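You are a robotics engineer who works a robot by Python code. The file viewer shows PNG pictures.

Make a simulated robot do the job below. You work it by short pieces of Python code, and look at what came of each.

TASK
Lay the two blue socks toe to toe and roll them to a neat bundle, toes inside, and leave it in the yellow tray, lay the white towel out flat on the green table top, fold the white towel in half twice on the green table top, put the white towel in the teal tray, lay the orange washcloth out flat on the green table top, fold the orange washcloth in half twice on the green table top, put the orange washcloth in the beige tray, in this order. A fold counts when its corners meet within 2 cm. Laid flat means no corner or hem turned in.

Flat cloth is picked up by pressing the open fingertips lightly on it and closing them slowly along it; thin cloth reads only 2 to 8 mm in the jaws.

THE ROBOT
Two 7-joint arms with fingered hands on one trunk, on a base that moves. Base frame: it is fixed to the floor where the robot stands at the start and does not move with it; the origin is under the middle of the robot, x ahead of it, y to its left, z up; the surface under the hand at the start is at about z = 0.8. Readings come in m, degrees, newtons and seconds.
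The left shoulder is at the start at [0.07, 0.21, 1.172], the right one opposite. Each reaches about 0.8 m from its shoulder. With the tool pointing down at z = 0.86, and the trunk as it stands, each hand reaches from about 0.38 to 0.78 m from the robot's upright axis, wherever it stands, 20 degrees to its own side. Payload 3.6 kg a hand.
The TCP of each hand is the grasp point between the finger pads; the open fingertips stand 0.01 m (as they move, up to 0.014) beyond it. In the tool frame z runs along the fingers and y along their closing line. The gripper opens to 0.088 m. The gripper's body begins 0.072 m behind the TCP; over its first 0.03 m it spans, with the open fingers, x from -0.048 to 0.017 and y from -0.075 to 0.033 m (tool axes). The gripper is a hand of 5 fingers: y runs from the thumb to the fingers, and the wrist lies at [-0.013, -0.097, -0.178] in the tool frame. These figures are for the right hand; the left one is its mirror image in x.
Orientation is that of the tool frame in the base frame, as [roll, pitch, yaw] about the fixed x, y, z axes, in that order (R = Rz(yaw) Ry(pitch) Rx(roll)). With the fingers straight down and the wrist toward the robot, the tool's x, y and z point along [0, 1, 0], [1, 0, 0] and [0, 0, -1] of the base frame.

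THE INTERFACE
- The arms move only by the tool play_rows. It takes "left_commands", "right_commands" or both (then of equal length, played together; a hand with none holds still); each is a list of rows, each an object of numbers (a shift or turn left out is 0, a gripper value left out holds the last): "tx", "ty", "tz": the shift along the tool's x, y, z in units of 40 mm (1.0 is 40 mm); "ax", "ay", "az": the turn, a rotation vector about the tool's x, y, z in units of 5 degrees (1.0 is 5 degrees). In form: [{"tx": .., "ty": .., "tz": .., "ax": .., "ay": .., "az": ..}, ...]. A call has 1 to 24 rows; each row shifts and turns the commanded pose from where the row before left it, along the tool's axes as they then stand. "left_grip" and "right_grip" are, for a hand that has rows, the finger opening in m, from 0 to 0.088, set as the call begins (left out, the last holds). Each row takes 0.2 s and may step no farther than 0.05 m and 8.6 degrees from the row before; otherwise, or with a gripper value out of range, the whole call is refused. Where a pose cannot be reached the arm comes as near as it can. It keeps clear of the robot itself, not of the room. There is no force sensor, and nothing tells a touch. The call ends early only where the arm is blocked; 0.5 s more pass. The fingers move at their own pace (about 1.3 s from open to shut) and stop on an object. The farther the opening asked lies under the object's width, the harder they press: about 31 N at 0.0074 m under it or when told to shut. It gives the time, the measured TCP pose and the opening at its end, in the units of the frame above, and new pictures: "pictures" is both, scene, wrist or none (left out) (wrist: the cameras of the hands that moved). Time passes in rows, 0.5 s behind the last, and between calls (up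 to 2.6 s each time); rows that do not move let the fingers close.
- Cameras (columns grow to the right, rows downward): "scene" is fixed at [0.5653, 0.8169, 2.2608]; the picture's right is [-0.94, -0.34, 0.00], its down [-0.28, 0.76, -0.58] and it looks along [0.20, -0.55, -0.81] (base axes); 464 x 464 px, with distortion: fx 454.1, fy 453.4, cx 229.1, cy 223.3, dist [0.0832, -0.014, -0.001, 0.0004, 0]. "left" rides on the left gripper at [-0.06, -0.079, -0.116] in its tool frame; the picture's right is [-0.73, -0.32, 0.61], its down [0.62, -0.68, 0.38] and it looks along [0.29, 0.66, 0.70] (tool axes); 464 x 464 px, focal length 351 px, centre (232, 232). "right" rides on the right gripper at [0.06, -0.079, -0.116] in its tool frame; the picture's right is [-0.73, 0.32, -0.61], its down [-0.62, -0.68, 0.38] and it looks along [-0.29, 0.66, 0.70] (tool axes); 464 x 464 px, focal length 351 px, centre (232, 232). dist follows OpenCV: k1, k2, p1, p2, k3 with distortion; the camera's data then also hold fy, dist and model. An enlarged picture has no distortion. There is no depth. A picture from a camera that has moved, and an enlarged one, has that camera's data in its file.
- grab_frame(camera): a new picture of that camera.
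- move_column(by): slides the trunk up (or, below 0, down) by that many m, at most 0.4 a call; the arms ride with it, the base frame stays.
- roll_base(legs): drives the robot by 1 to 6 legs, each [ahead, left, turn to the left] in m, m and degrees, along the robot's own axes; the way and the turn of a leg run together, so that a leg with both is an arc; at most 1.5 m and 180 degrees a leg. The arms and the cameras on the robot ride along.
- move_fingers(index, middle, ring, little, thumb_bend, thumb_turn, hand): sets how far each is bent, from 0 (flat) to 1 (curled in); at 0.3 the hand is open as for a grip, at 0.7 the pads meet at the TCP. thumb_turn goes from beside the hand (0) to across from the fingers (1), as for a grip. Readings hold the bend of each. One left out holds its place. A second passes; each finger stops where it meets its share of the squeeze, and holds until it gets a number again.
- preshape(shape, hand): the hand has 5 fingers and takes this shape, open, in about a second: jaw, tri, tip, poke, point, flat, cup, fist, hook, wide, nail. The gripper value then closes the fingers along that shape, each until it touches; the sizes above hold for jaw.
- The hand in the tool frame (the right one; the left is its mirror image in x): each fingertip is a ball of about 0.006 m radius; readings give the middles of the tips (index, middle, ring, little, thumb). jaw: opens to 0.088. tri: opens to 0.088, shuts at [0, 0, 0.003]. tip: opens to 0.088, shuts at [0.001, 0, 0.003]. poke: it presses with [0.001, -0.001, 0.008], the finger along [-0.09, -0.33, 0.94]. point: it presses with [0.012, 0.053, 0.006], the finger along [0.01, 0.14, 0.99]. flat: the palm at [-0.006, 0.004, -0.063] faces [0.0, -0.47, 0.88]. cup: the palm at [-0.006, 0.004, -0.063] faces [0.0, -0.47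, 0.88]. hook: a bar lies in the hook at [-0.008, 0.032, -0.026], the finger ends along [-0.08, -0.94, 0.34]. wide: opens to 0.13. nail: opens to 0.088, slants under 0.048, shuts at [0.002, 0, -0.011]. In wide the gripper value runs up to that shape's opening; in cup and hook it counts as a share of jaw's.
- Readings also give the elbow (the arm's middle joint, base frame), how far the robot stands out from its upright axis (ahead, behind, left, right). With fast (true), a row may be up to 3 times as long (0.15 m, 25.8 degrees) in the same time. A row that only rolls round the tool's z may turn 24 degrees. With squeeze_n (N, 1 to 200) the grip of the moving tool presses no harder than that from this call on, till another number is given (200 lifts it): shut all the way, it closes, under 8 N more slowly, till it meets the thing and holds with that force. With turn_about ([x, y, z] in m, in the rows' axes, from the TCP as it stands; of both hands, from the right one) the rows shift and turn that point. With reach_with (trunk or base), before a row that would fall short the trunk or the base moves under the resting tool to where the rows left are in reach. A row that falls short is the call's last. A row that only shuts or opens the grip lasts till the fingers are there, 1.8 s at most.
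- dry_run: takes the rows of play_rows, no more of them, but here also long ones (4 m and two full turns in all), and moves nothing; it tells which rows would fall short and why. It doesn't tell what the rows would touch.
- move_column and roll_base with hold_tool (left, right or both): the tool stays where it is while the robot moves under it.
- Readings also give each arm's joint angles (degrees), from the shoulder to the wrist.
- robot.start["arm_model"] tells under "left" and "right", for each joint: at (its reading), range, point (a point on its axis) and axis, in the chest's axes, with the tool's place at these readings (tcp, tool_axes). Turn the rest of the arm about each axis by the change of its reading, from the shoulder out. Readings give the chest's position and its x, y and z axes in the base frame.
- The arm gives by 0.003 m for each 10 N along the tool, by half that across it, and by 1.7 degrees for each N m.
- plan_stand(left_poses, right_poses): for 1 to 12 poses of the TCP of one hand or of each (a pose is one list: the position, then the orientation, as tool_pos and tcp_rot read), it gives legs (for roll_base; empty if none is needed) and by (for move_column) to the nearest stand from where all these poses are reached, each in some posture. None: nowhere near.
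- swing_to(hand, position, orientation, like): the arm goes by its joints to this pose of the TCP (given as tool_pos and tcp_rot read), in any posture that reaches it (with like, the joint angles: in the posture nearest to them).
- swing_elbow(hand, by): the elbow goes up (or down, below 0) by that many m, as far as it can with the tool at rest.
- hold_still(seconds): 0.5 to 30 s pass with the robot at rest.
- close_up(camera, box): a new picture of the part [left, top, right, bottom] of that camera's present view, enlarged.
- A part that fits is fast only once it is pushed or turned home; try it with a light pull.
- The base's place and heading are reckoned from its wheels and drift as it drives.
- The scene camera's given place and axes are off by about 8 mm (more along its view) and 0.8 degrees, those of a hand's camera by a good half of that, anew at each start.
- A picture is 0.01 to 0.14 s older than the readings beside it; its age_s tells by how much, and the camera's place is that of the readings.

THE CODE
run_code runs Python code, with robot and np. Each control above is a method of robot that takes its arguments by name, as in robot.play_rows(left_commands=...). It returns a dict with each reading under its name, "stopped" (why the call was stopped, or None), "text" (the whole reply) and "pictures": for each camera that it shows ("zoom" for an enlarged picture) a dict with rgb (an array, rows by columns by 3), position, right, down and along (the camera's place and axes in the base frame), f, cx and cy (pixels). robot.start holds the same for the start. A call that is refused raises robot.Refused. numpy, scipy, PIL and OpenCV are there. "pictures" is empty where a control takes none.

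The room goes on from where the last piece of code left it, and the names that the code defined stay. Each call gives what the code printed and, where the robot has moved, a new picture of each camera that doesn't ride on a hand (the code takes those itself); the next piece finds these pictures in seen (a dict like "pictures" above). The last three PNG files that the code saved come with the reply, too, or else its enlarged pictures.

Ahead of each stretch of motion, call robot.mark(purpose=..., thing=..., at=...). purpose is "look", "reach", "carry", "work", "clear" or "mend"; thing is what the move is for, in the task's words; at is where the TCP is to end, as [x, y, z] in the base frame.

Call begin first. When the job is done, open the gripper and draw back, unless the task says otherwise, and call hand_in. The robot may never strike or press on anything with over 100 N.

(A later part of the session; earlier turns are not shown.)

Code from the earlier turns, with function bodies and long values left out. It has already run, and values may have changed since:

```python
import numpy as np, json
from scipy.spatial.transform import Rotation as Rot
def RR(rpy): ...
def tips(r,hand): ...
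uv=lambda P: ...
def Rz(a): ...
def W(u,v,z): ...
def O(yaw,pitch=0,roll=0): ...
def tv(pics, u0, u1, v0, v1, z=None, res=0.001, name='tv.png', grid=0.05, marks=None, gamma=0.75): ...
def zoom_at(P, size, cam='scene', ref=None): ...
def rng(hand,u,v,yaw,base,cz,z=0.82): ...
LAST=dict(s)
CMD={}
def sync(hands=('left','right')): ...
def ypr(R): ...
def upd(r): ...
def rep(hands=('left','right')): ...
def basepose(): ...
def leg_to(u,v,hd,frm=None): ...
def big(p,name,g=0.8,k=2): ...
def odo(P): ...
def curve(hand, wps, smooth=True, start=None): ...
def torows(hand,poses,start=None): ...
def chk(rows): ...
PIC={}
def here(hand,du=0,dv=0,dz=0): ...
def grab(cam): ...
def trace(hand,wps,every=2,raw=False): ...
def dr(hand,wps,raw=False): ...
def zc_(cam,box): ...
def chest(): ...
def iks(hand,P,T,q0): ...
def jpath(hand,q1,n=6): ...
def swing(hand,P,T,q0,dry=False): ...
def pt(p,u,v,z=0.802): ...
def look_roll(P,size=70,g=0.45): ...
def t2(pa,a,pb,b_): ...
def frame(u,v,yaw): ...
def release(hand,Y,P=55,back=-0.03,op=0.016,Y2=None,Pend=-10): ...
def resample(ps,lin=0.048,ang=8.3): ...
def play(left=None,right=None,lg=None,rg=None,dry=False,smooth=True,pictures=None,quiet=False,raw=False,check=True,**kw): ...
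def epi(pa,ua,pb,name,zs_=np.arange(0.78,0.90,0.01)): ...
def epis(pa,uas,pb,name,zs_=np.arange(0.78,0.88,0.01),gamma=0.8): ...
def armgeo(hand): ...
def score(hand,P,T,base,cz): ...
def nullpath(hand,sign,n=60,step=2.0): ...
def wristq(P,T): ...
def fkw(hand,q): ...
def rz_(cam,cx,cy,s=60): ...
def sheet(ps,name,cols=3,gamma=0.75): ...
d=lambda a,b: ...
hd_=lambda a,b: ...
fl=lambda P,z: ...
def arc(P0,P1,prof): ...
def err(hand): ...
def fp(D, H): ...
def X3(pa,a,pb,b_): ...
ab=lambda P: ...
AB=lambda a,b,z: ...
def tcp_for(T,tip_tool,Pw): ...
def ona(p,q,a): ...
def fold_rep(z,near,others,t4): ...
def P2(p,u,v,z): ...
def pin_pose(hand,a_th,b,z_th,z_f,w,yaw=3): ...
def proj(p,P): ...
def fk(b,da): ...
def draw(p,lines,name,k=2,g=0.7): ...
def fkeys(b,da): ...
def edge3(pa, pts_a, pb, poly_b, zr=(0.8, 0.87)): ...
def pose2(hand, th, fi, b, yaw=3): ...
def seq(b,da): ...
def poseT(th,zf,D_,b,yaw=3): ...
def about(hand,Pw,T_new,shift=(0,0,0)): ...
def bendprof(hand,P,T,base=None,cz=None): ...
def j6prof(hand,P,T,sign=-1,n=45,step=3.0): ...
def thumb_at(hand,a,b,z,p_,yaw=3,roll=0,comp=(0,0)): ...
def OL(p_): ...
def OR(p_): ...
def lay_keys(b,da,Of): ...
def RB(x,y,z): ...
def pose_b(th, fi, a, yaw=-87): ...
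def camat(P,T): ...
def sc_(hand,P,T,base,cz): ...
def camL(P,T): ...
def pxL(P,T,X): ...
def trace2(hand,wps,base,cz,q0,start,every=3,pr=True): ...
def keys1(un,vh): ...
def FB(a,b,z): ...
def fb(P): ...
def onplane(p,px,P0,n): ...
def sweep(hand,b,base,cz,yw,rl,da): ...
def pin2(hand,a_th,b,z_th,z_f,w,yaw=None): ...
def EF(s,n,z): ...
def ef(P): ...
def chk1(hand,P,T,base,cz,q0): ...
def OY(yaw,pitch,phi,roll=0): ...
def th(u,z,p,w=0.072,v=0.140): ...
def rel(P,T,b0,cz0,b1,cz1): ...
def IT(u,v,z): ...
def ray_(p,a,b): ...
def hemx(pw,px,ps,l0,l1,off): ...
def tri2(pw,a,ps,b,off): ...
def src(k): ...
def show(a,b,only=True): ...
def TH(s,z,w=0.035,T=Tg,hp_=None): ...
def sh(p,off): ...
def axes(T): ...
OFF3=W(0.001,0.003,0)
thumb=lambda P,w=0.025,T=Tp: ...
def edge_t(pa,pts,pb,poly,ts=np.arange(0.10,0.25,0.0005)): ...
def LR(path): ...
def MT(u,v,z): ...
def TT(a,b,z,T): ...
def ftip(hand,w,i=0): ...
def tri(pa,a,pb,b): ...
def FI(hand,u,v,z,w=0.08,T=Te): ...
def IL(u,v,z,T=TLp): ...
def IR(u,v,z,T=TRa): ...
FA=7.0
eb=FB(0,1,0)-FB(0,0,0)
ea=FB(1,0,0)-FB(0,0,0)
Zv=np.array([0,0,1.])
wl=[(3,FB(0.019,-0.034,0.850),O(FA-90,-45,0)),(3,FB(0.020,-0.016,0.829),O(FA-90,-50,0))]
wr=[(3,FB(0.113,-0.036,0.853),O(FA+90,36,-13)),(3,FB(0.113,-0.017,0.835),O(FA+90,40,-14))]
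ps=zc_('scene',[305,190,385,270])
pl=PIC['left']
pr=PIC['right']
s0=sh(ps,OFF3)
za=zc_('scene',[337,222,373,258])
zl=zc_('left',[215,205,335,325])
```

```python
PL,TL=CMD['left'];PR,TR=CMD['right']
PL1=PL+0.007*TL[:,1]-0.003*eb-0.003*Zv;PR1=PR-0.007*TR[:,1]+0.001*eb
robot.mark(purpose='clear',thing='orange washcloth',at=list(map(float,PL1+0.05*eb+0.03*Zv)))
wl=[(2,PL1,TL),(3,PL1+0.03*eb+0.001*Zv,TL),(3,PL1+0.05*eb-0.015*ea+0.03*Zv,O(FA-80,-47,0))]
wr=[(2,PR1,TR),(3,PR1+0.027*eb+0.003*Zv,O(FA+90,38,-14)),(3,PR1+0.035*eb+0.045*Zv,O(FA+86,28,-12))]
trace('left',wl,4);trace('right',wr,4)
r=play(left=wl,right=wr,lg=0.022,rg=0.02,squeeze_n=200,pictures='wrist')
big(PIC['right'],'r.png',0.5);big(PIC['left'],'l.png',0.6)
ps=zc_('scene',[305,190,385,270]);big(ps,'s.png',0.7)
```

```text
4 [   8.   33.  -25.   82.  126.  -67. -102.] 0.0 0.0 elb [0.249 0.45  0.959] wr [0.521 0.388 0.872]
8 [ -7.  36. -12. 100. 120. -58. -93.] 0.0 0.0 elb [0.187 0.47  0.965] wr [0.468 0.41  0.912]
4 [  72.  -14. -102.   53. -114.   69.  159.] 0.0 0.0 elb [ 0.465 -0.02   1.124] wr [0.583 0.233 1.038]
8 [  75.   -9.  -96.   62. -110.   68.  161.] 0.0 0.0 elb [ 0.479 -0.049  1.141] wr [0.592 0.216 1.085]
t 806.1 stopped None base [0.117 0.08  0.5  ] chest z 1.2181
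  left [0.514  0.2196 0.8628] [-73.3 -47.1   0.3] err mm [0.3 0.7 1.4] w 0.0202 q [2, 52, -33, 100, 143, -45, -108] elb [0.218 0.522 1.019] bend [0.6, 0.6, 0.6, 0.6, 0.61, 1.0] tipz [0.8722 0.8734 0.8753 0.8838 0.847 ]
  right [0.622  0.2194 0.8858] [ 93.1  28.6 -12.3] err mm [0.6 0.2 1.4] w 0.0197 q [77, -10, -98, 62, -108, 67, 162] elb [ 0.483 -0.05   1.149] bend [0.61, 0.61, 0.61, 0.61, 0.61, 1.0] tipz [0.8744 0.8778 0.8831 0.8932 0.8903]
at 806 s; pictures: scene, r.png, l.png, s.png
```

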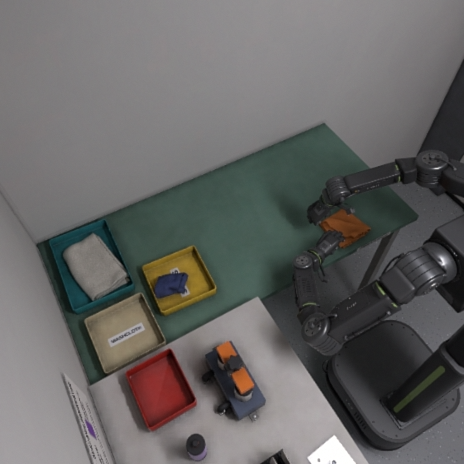

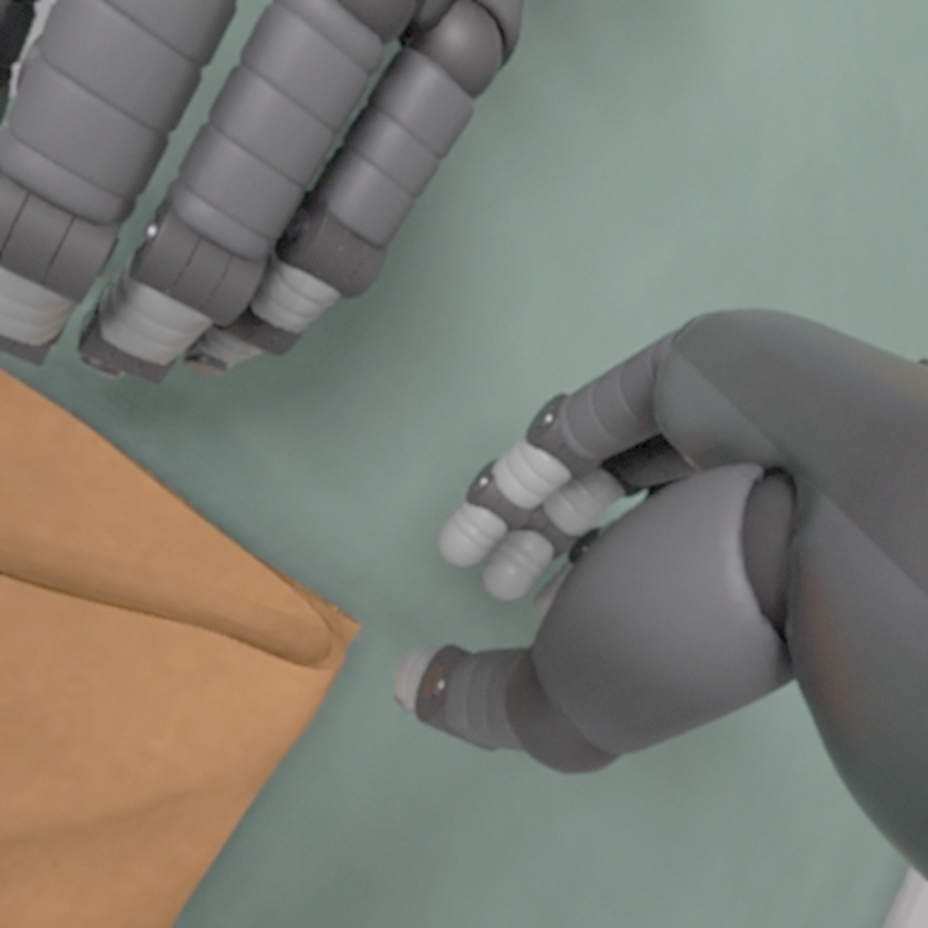

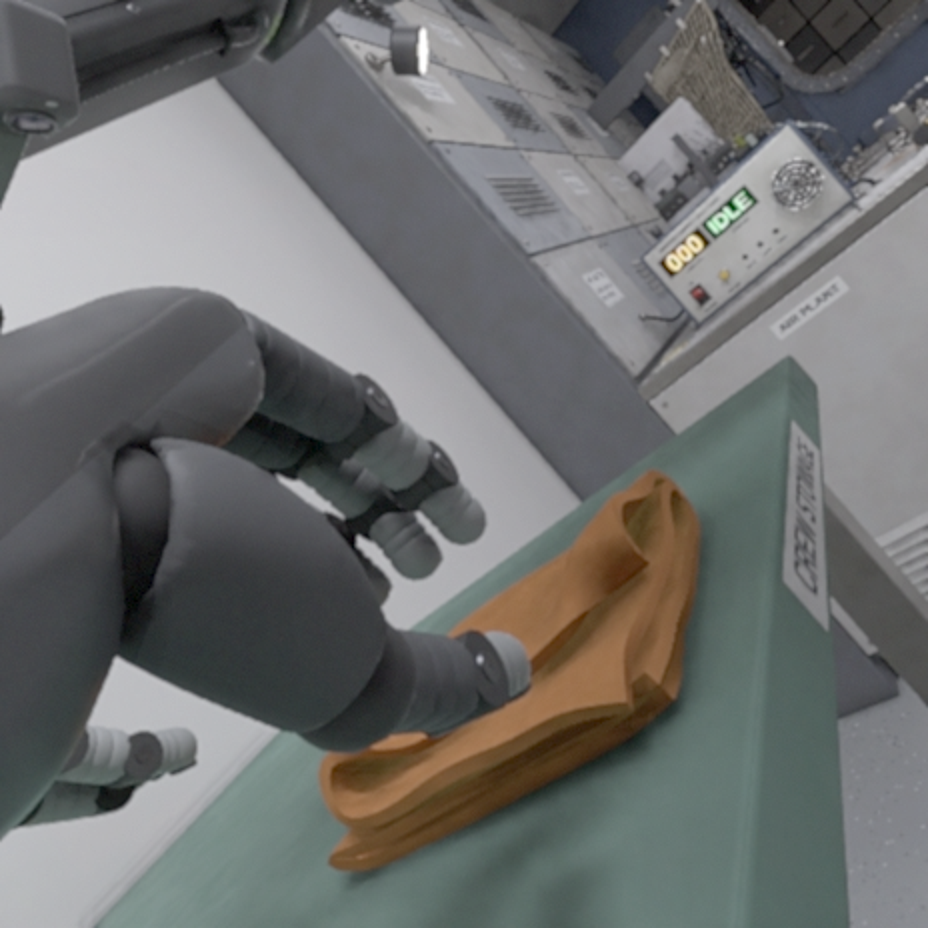

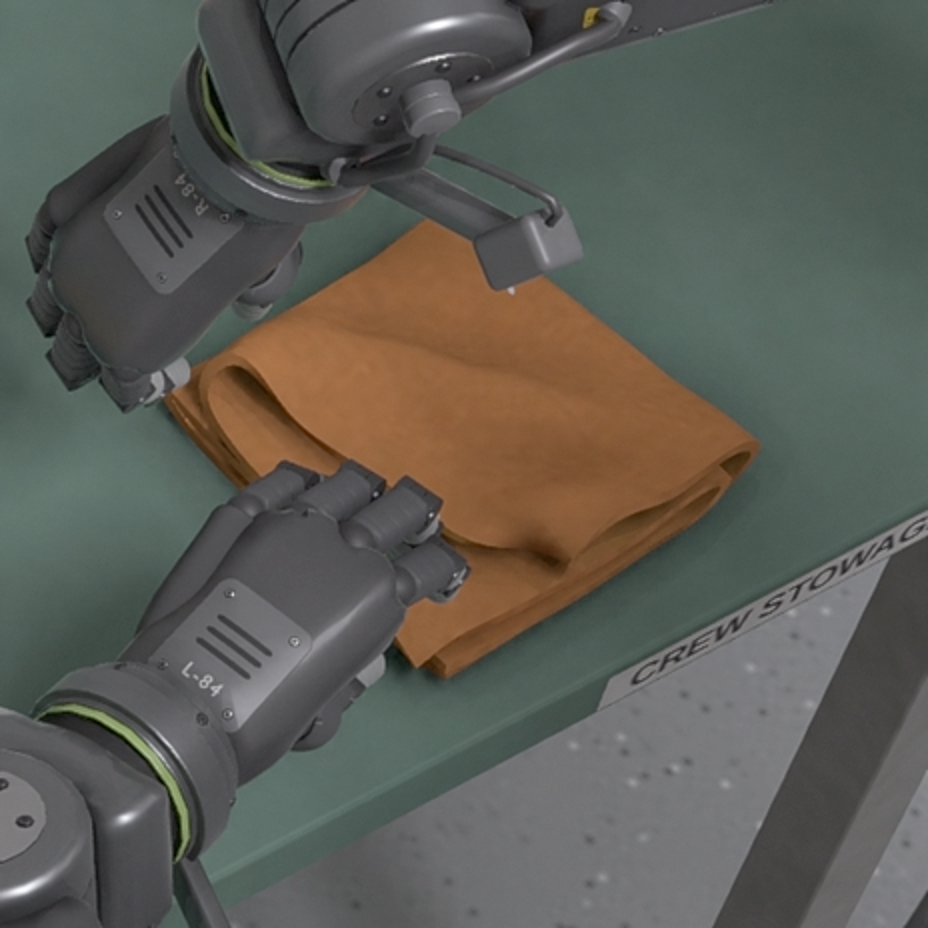

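```python
pl=PIC['left'];pr=PIC['right'];s0=sh(ps,OFF3)
za=zc_('scene',[337,222,373,258]);big(za,'a.png',0.65);sa_=sh(za,OFF3)
zl=zc_('left',[245,225,385,365]);big(zl,'b.png',0.6)
for nm,a,b in[('NL',(677,697),(444,677)),('TL',(660,683),(438,657)),('TR',(633,708),(416,664)),('C',(648,563),(566,568)),('inner loop',(678,495),(728,482)),('outer loop',(655,471),(759,445)),('far top',(322,770),(215,362)),('far low',(330,860),(163,400))]:
    X,e=tri(pl,a,s0,b);print(nm,fb(X),e)
print('far low Rcam',fb(P2(pr,361,626,0.81)),'far top',fb(P2(pr,335,655,0.826)))
```

```text
NL [ 0.0016 -0.0041  0.8041] 0.0038
TL [ 0.0055 -0.0062  0.8081] 0.007
TR [0.0086 0.0034 0.8104] 0.0034
C [ 0.0029 -0.0545  0.8214] 0.0027
inner loop [-0.0011 -0.1237  0.8175] 0.001
outer loop [ 0.0011 -0.1349  0.8284] 0.0041
far top [ 0.1255 -0.013   0.8346] 0.0047
far low [ 0.1348 -0.0015  0.8118] 0.0025
far low Rcam [ 0.1376 -0.0036  0.81  ] far top [ 0.1263 -0.013   0.826 ]
at 806 s; pictures: a.png, b.png
```

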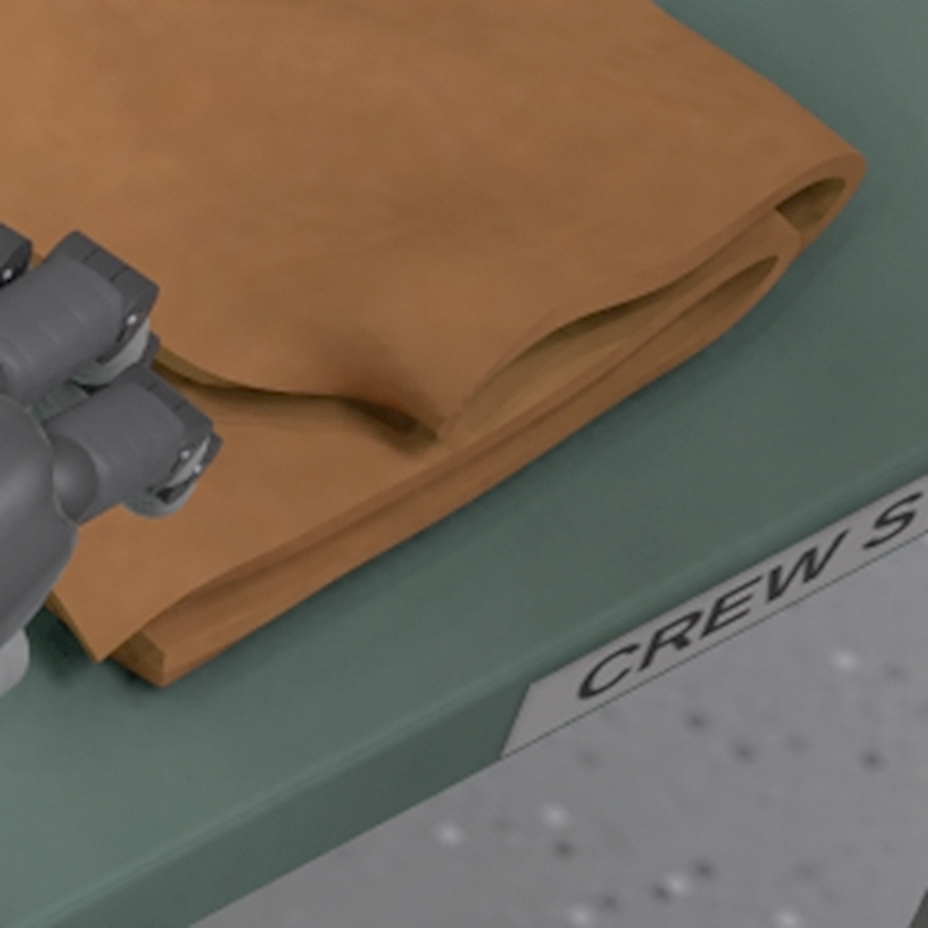

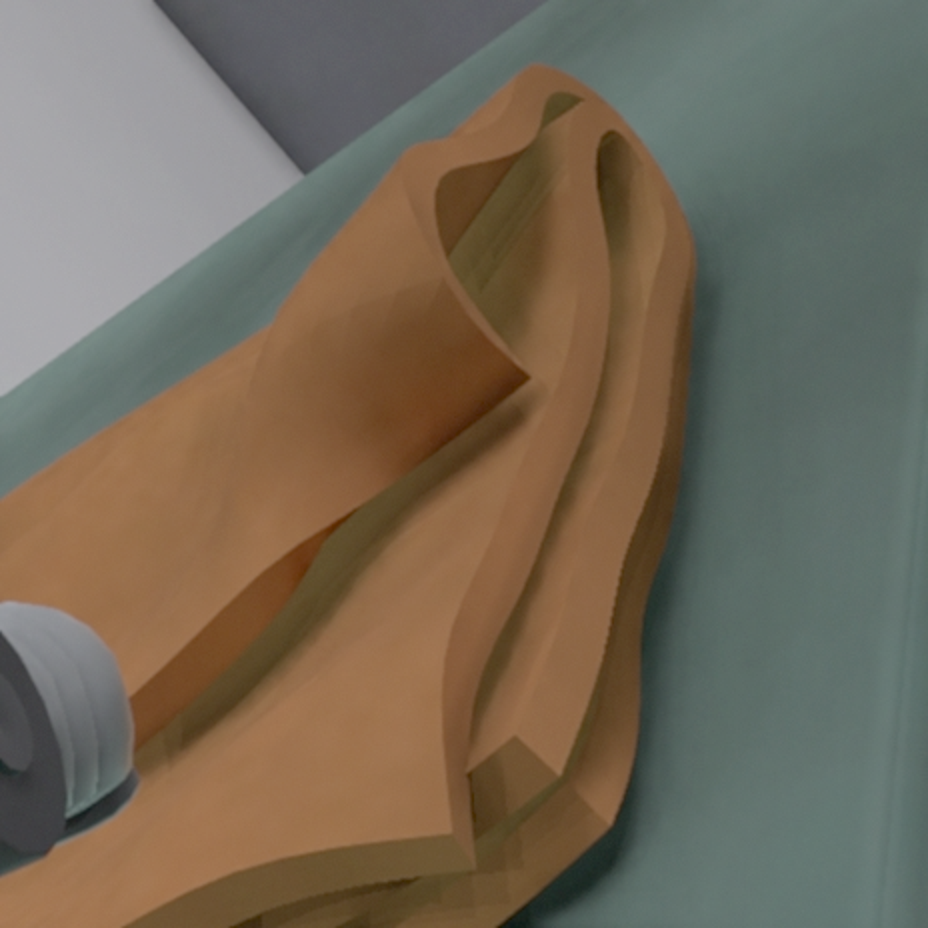

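```python
sc_pts=[(442,436),(455,405),(480,370),(520,335),(560,314),(610,298),(660,278),(720,238),(770,195),(820,165),(852,160),(852,190),(810,243)]
for a0 in(0.0,0.003):
    Q=np.array([fb(onplane(sa_,p,FB(a0,0,0.8),ea)) for p in sc_pts]);print(a0,Q[:,1:].T,np.linalg.norm(np.diff(Q,axis=0),axis=1).cumsum().round(3))
lc=[(528,377),(470,305),(440,250),(422,190),(430,160),(490,140),(520,110),(540,78)]
for o in edge_t(zl,lc,sa_,sc_pts,ts=np.arange(0.12,0.36,0.0005)): print(fb(o[1]),round(o[0],1))
Q=np.array([fb(onplane(sa_,p,FB(0.001,0,0.8),ea)) for p in [(300,520),(400,468),(500,420),(600,368),(680,295),(760,240)]]);print('inner top',Q[:,1:].T)
```

```text
0.0 [[-0.0489 -0.0491 -0.0522 -0.0594 -0.0682 -0.0804 -0.0923 -0.1047 -0.114
  -0.1249 -0.1336 -0.1374 -0.1317]
 [ 0.8318  0.8397  0.8459  0.8486  0.8463  0.8397  0.8345  0.834   0.8371
   0.8355  0.8293  0.8183  0.8094]] [0.008 0.015 0.023 0.032 0.045 0.058 0.071 0.081 0.092 0.102 0.114 0.125]
0.003 [[-0.0545 -0.0547 -0.0579 -0.0651 -0.0739 -0.0862 -0.0981 -0.1107 -0.12
  -0.1309 -0.1398 -0.1436 -0.1378]
 [ 0.8231  0.831   0.8373  0.84    0.8377  0.8311  0.8259  0.8254  0.8284
   0.8268  0.8206  0.8095  0.8006]] [0.008 0.015 0.023 0.032 0.046 0.059 0.071 0.081 0.092 0.103 0.115 0.125]
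[ 0.0127 -0.0845  0.8121] 0.1
[ 0.0082 -0.0736  0.8248] 0.1
[ 0.0059 -0.0712  0.8317] 0.1
[ 0.0033 -0.0717  0.8376] 0.1
[ 0.002  -0.0757  0.8388] 0.3
[ 6.00e-04 -9.07e-02  8.34e-01] 0.0
[ 0.001  -0.1077  0.8315] 0.0
[ 0.0021 -0.1266  0.8296] 0.1
inner top [[-0.0208 -0.0426 -0.0651 -0.0875 -0.102  -0.1186]
 [ 0.8339  0.8278  0.8202  0.814   0.8205  0.8204]]
at 806 s; pictures: none, as the robot has not moved
```

```python
Tt=O(3,-52,0);w1=0.03
def THp(a,b,z,T=Tt,w=w1): return tcp_for(T,[0,-(w/2+0.0062),0.003],FB(a,b,z))
wl=[(4,W(0.50,0.205,0.885),O(-52,-30,0)),(5,W(0.485,0.16,0.875),O(-20,-38,0)),(5,THp(-0.022,-0.071,0.8265),Tt)]
wr=[(4,W(0.635,0.17,0.95),O(88,15,-8)),(5,W(0.62,0.02,1.01),O(70,-5,0)),(5,W(0.57,-0.10,1.04),O(45,-20,0))]
trace('left',wl+[(3,THp(0.014,-0.072,0.826),Tt)],2);trace('right',wr,3)
play(left=wl,right=wr,dry=True)
print([uv(P+T@np.array([0,-0.021,0.003])).tolist() for P,T in curve('left',wl)])
```

```text
2 [ -8.  53. -24. 116. 117. -28. -80.] 0.0 0.0 elb [0.188 0.532 1.021] wr [0.433 0.386 0.957]
4 [ -6.  58. -31. 128.  57. -18. -16.] 0.0 0.0 elb [0.193 0.547 1.041] wr [0.403 0.349 0.991]
6 [-22.  39. -19. 132.  30. -25.  -5.] 0.0 0.0 elb [0.121 0.478 0.98 ] wr [0.361 0.312 0.979]
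8 [-31.  18. -17. 133.  10. -25.  -5.] 0.0 0.0 elb [0.06  0.38  0.952] wr [0.327 0.262 0.964]
10 [-37.   1. -18. 129.  -7. -15.  -4.] 0.0 0.0 elb [0.025 0.29  0.957] wr [0.307 0.212 0.941]
12 [-40. -15. -16. 119. -17.   2.  -6.] 0.0 0.0 elb [0.021 0.205 0.976] wr [0.302 0.163 0.907]
14 [-37. -20. -17. 108.  17.  18. -42.] 0.0 0.0 elb [0.039 0.18  0.975] wr [0.309 0.121 0.878]
16 [-31. -14. -21. 106.  43.  20. -64.] 0.0 0.0 elb [0.061 0.206 0.952] wr [0.331 0.122 0.878]
3 [  81.    4.  -93.   74. -101.   64.  162.] 0.0 0.0 elb [ 0.496 -0.115  1.168] wr [0.614 0.15  1.134]
6 [ 80.  23. -86.  92. -98.  59. 167.] 0.0 0.0 elb [ 0.483 -0.218  1.171] wr [0.614 0.044 1.166]
9 [ 75.  46. -78. 107. -91.  52. 167.] 0.0 0.0 elb [ 0.421 -0.326  1.165] wr [ 0.593 -0.09   1.179]
12 [  31.   48.  -24.  123. -109.   69.  172.] 0.0 0.0 elb [ 0.327 -0.344  1.048] wr [ 0.525 -0.174  1.18 ]
14 rows: every row is in reach
[[0.505, 0.229, 0.854], [0.5, 0.227, 0.862], [0.495, 0.223, 0.869], [0.49, 0.218, 0.872], [0.485, 0.21, 0.871], [0.48, 0.2, 0.869], [0.476, 0.188, 0.866], [0.473, 0.176, 0.863], [0.471, 0.165, 0.86], [0.473, 0.155, 0.855], [0.477, 0.146, 0.849], [0.482, 0.137, 0.843], [0.49, 0.128, 0.835], [0.499, 0.119, 0.827]]
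at 806 s; pictures: scene
```

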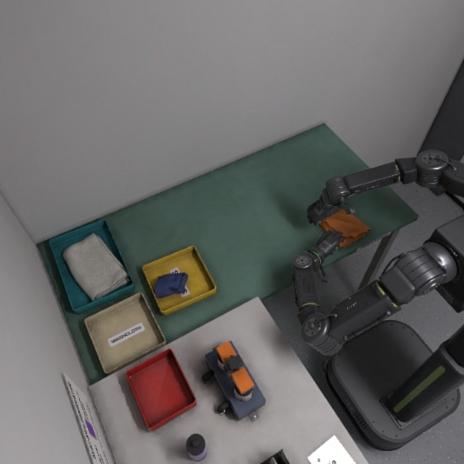

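```python
robot.mark(purpose='mend',thing='orange washcloth',at=list(map(float,THp(0.014,-0.072,0.826))))
r=play(left=wl,right=wr,lg=w1,pictures='wrist')
big(PIC['right'],'r.png',0.6);big(PIC['left'],'l.png',0.6)
ps=zc_('scene',[305,190,385,270]);big(ps,'s.png',0.7)
print([fb(t).tolist() for t in tips(LAST,'left')])
```

```text
t 810.3 stopped None base [0.117 0.08  0.5  ] chest z 1.2188
  left [0.5091 0.1185 0.8469] [  2.7 -52.2   0.1] err mm [-0.3 -0.9  1.8] w 0.0269 q [5, 25, -74, 108, 102, 76, -86] elb [0.223 0.396 0.931] bend [0.56, 0.56, 0.57, 0.56, 0.58, 1.0] tipz [0.8615 0.8615 0.8632 0.8711 0.8272]
  right [ 0.5692 -0.1002  1.0403] [ 44.8 -20.1  -0.4] err mm [-0.8 -0.2  0.3] w 0.0197 q [11, 41, 0, 133, -115, 74, 173] elb [ 0.266 -0.332  0.998] bend [0.61, 0.61, 0.61, 0.61, 0.61, 1.0] tipz [1.0428 1.0432 1.0469 1.0556 1.0313]
[[0.0038, -0.0789, 0.8615], [0.0039, -0.0642, 0.8615], [0.0037, -0.0506, 0.8632], [-0.0025, -0.0381, 0.8711], [-0.0223, -0.071, 0.8272]]
at 810 s; pictures: scene, r.png, l.png, s.png
```

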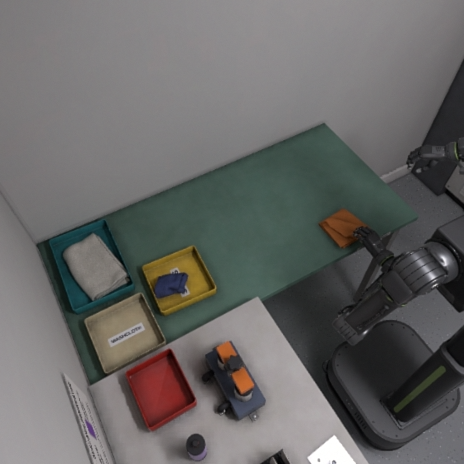

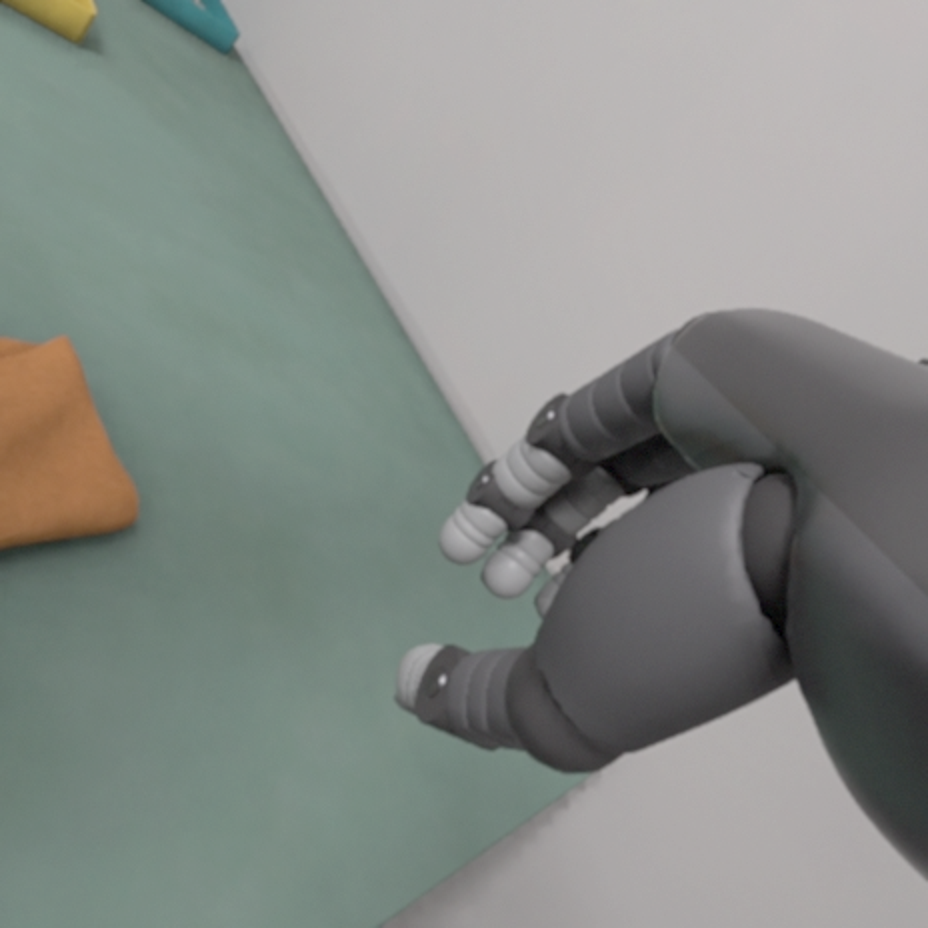

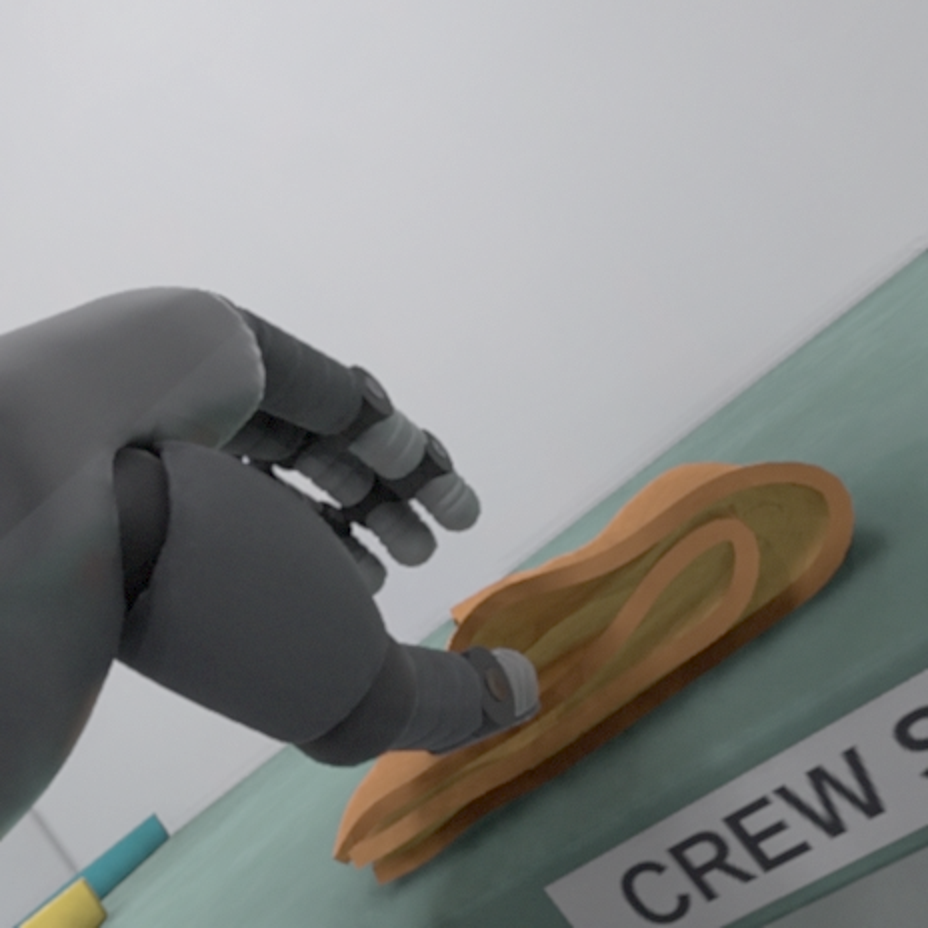

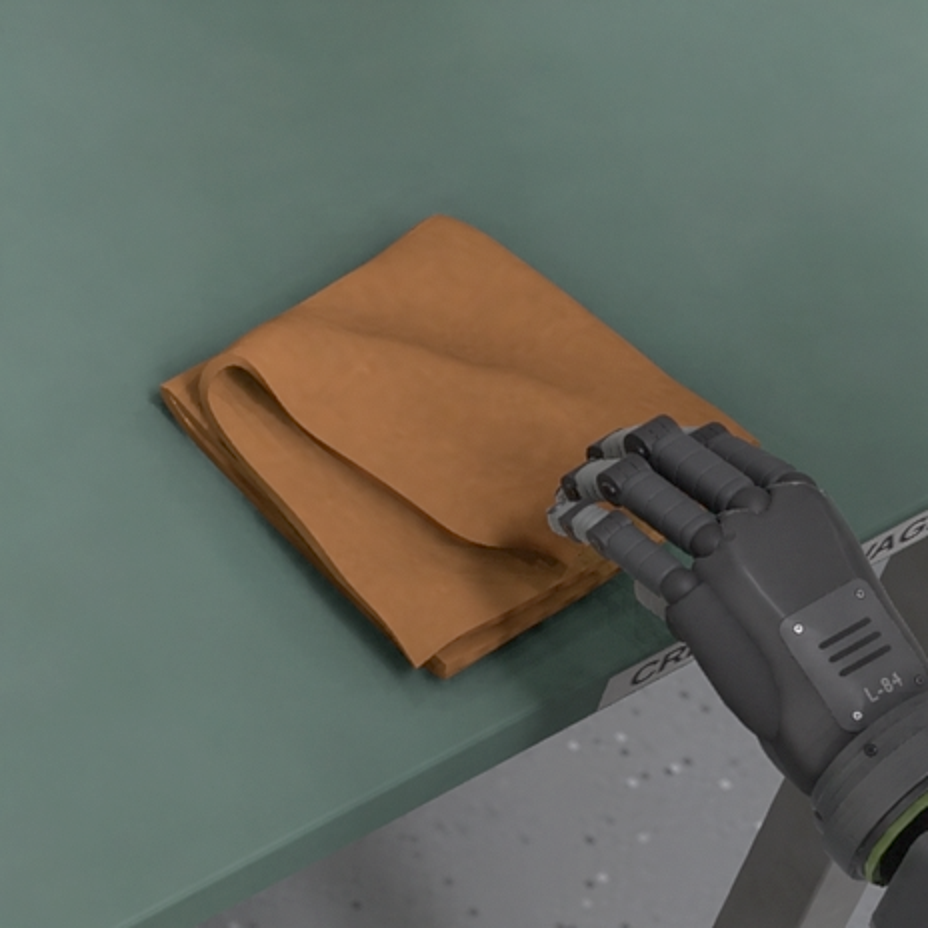

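```python
pl=PIC['left'];zl=zc_('left',[160,220,440,464]);
im=[([FB(0.002,-0.072+0.0062*np.cos(t),0.8255+0.0062*np.sin(t)) for t in np.linspace(0,2*np.pi,13)],'red')]
draw(zl,im,'b.png',g=0.6)
def prof(pic,pts,a0=0.002): 
    Q=np.array([fb(onplane(pic,p,FB(a0,0,0.8),ea)) for p in pts]);return Q[:,1:].T
print('ceiling',prof(pl,[(462,640),(478,610),(520,597),(580,583),(630,553),(700,512),(790,485),(828,510)]))
print('inner top',prof(pl,[(340,845),(400,790),(520,700),(590,655),(630,595),(680,542),(740,520),(758,560)]))
print('bottom',prof(pl,[(380,884),(500,803),(700,675),(820,592),(853,520)]))
```

```text
ceiling [[-0.0611 -0.0687 -0.0783 -0.091  -0.1036 -0.1204 -0.1376 -0.14  ]
 [ 0.8372  0.8403  0.8368  0.8313  0.8299  0.828   0.8215  0.813 ]]
inner top [[-0.0031 -0.0252 -0.0631 -0.0825 -0.0978 -0.1133 -0.1256 -0.1231]
 [ 0.8161  0.8182  0.8186  0.8176  0.8228  0.8255  0.8218  0.8131]]
bottom [[-0.0055 -0.0437 -0.0985 -0.1284 -0.1423]
 [ 0.803   0.8026  0.8007  0.8007  0.8086]]
at 810 s; pictures: b.png
```

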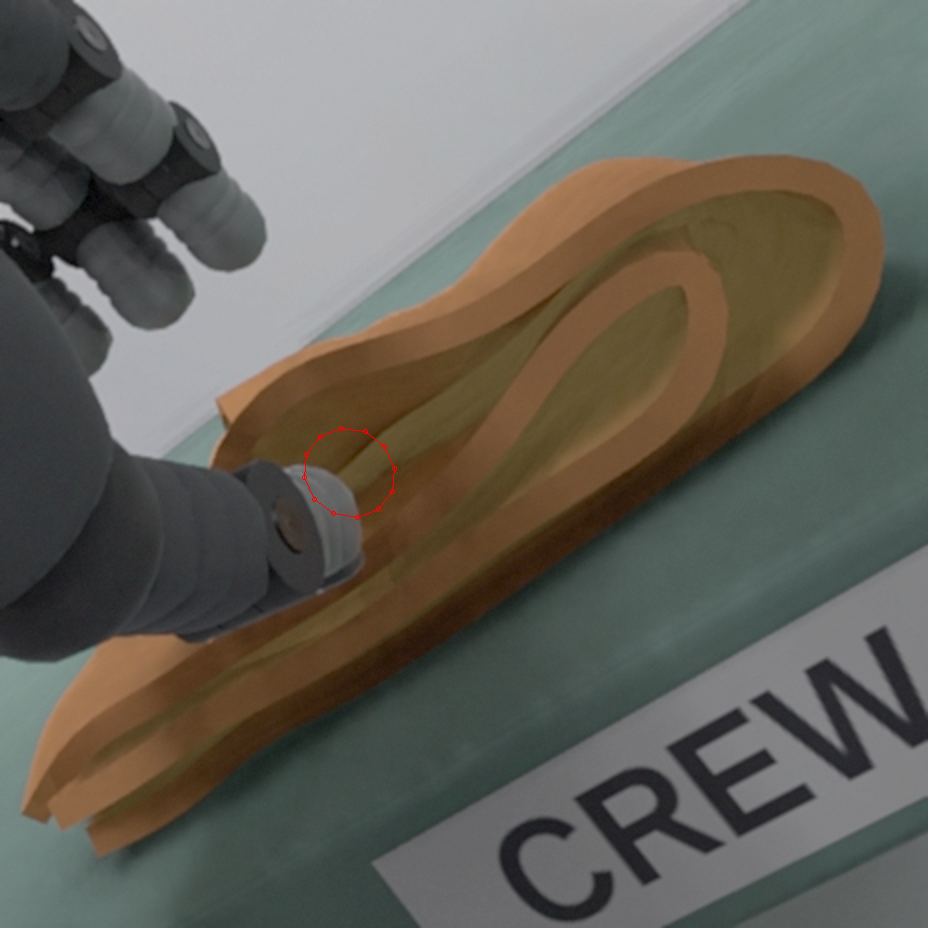

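```python
P1=THp(0.0135,-0.070,0.8272)
play(left=[(4,P1,Tt)],quiet=True)
a=zc_('left',[160,220,400,440]);print([fb(t).tolist() for t in tips(LAST,'left')])
P2_=THp(0.0135,-0.070,0.829,w=0.005)
r=play(left=[(4,P2_,Tt),(1,P2_,Tt)],lg=0,squeeze_n=9,pictures='wrist')
b=zc_('left',[160,220,400,440]);big(a,'a.png',0.6);big(b,'b.png',0.6)
ps=zc_('scene',[325,210,385,270]);big(ps,'s.png',0.7)
print([fb(t).tolist() for t in tips(LAST,'left')])
```

```text
[[0.0393, -0.0778, 0.8629], [0.0394, -0.0631, 0.8629], [0.0392, -0.0495, 0.8646], [0.0331, -0.0369, 0.8725], [0.0132, -0.0699, 0.8286]]
t 813.3 stopped None base [0.117 0.08  0.5  ] chest z 1.2186
  left [0.5355 0.1258 0.8386] [  2.7 -52.2   0.1] err mm [-1.4  1.5  0.9] w 0.0 q [-1, 22, -62, 105, 98, 65, -85] elb [0.195 0.382 0.925] bend [0.67, 0.7, 0.72, 0.72, 0.32, 1.0] tipz [0.8389 0.8384 0.8372 0.8445 0.8308]
[[0.0215, -0.0749, 0.8389], [0.0224, -0.0589, 0.8384], [0.0162, -0.0461, 0.8372], [0.0103, -0.0318, 0.8445], [0.0142, -0.0674, 0.8308]]
at 814 s; pictures: scene, a.png, b.png, s.png
```

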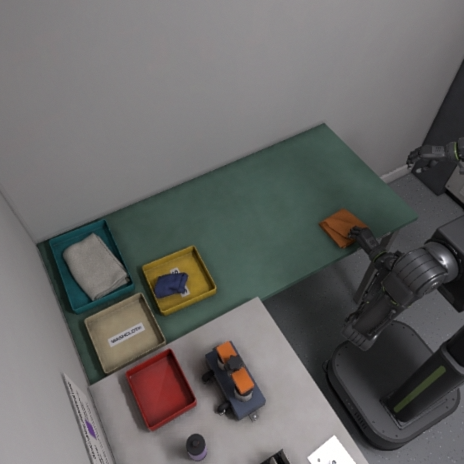

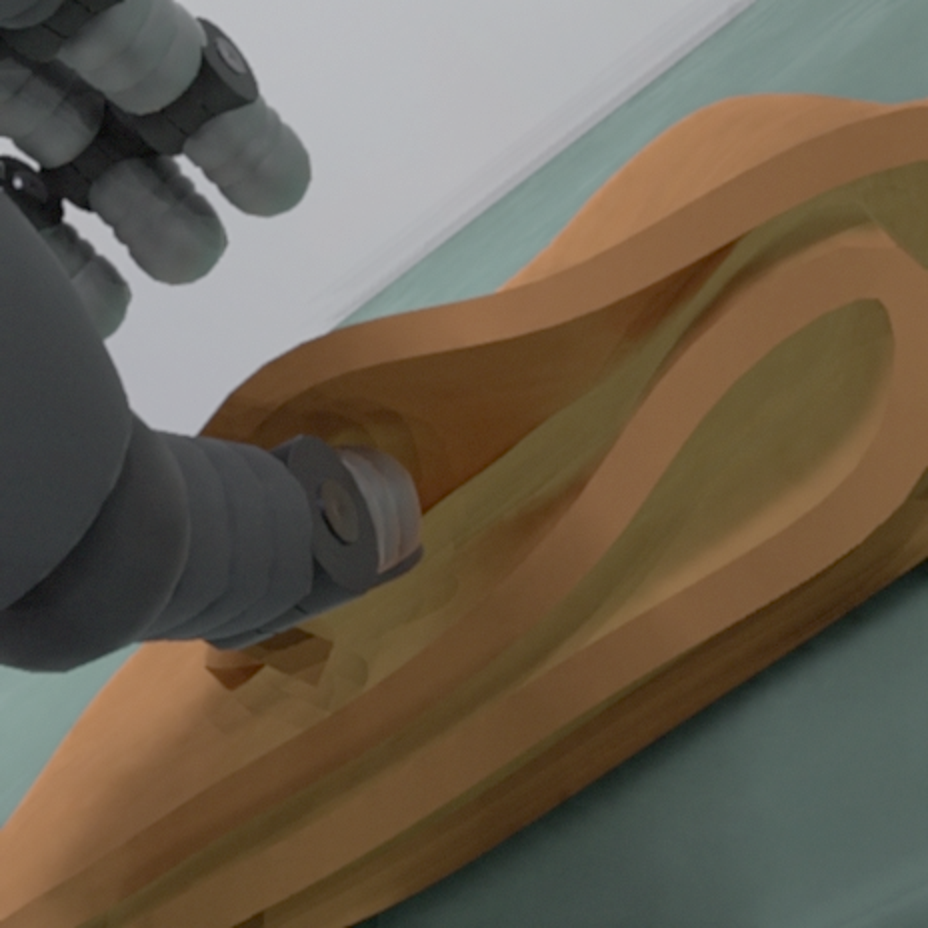

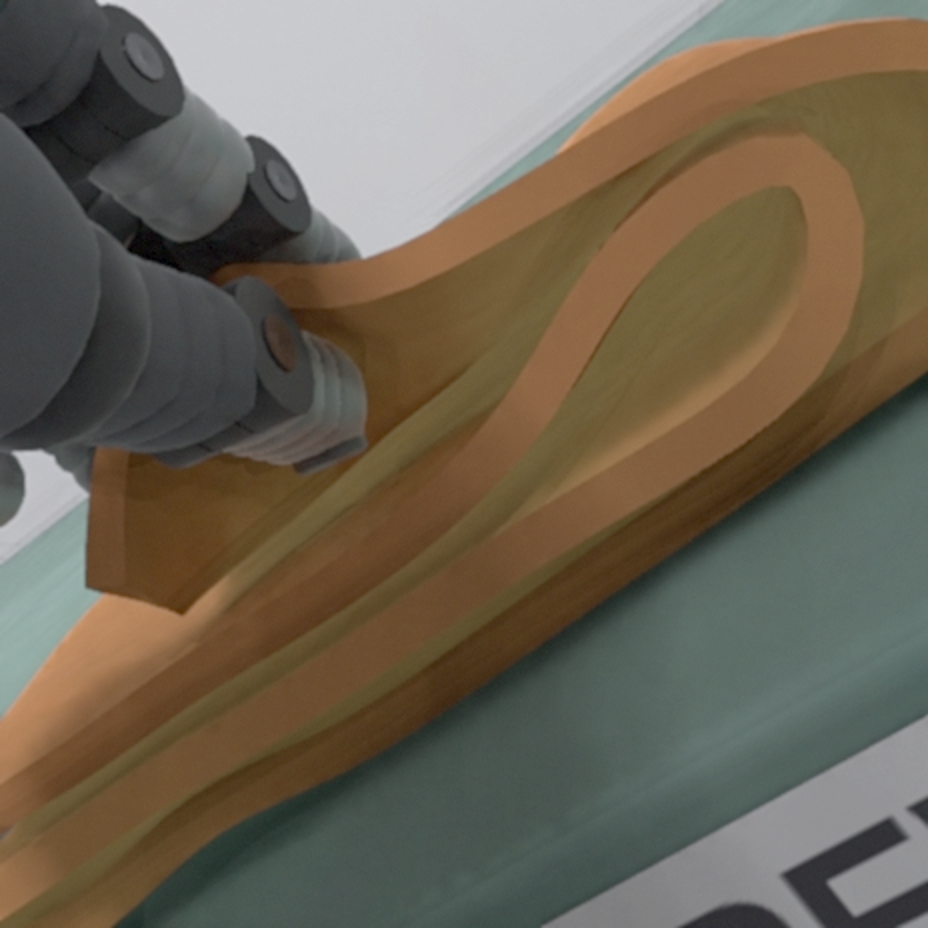

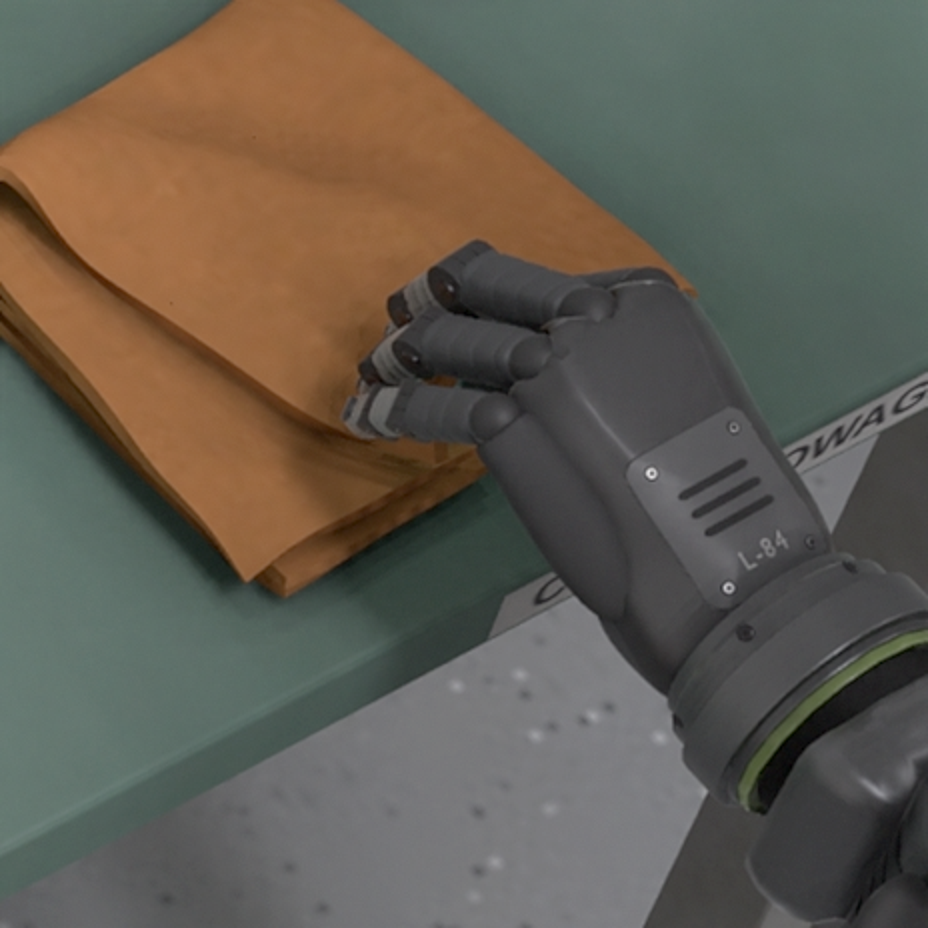

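```python
Pl=np.array(LAST['left_tool_pos']);Tl=RR(LAST['left_tcp_rot'])
print('corner',prof(b,[(90,588),(125,590),(185,612),(105,455)]))
pin=Tl.T@(FB(0.018,-0.067,0.835)-Pl);print(pin)
def RA(deg,T=Tt): return Rot.from_rotvec(ea*np.radians(deg)).as_matrix()@T
def PN(a,b_,z,T): return tcp_for(T,pin,FB(a,b_,z))
wl=[(3,PN(0.018,-0.064,0.841,RA(22)),RA(22)),(4,PN(0.019,-0.040,0.838,RA(32)),RA(32))]
trace('left',wl,2)
robot.mark(purpose='work',thing='orange washcloth: second fold',at=list(map(float,wl[-1][1])))
r=play(left=wl,pictures='wrist')
big(PIC['left'],'l.png',0.6)
ps=zc_('scene',[315,200,385,270]);big(ps,'s.png',0.7)
```

```text
corner [[-0.0434 -0.0463 -0.05   -0.0536]
 [ 0.8305  0.8283  0.8231  0.8398]]
[ 0.00171771 -0.00123621  0.00428484]
2 [  -8.   15.  -52.  106.   94.   56. -104.] 0.0 0.0 elb [0.161 0.35  0.917] wr [0.337 0.119 0.882]
4 [ -12.   13.  -48.  106.   92.   53. -116.] 0.0 0.0 elb [0.146 0.336 0.917] wr [0.337 0.117 0.885]
6 [ -13.   13.  -46.  107.   92.   51. -120.] 0.0 0.0 elb [0.136 0.337 0.918] wr [0.336 0.125 0.884]
t 815.7 stopped None base [0.117 0.08  0.5  ] chest z 1.2186
  left [0.5329 0.1501 0.8409] [  2.4 -49.9  31.8] err mm [-0.5 -1.   0.6] w 0.0 q [-1, 23, -62, 108, 102, 67, -120] elb [0.199 0.389 0.926] bend [0.69, 0.7, 0.72, 0.72, 0.32, 1.0] tipz [0.8364 0.8468 0.8518 0.8653 0.8364]
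at 816 s; pictures: scene, l.png, s.png
```

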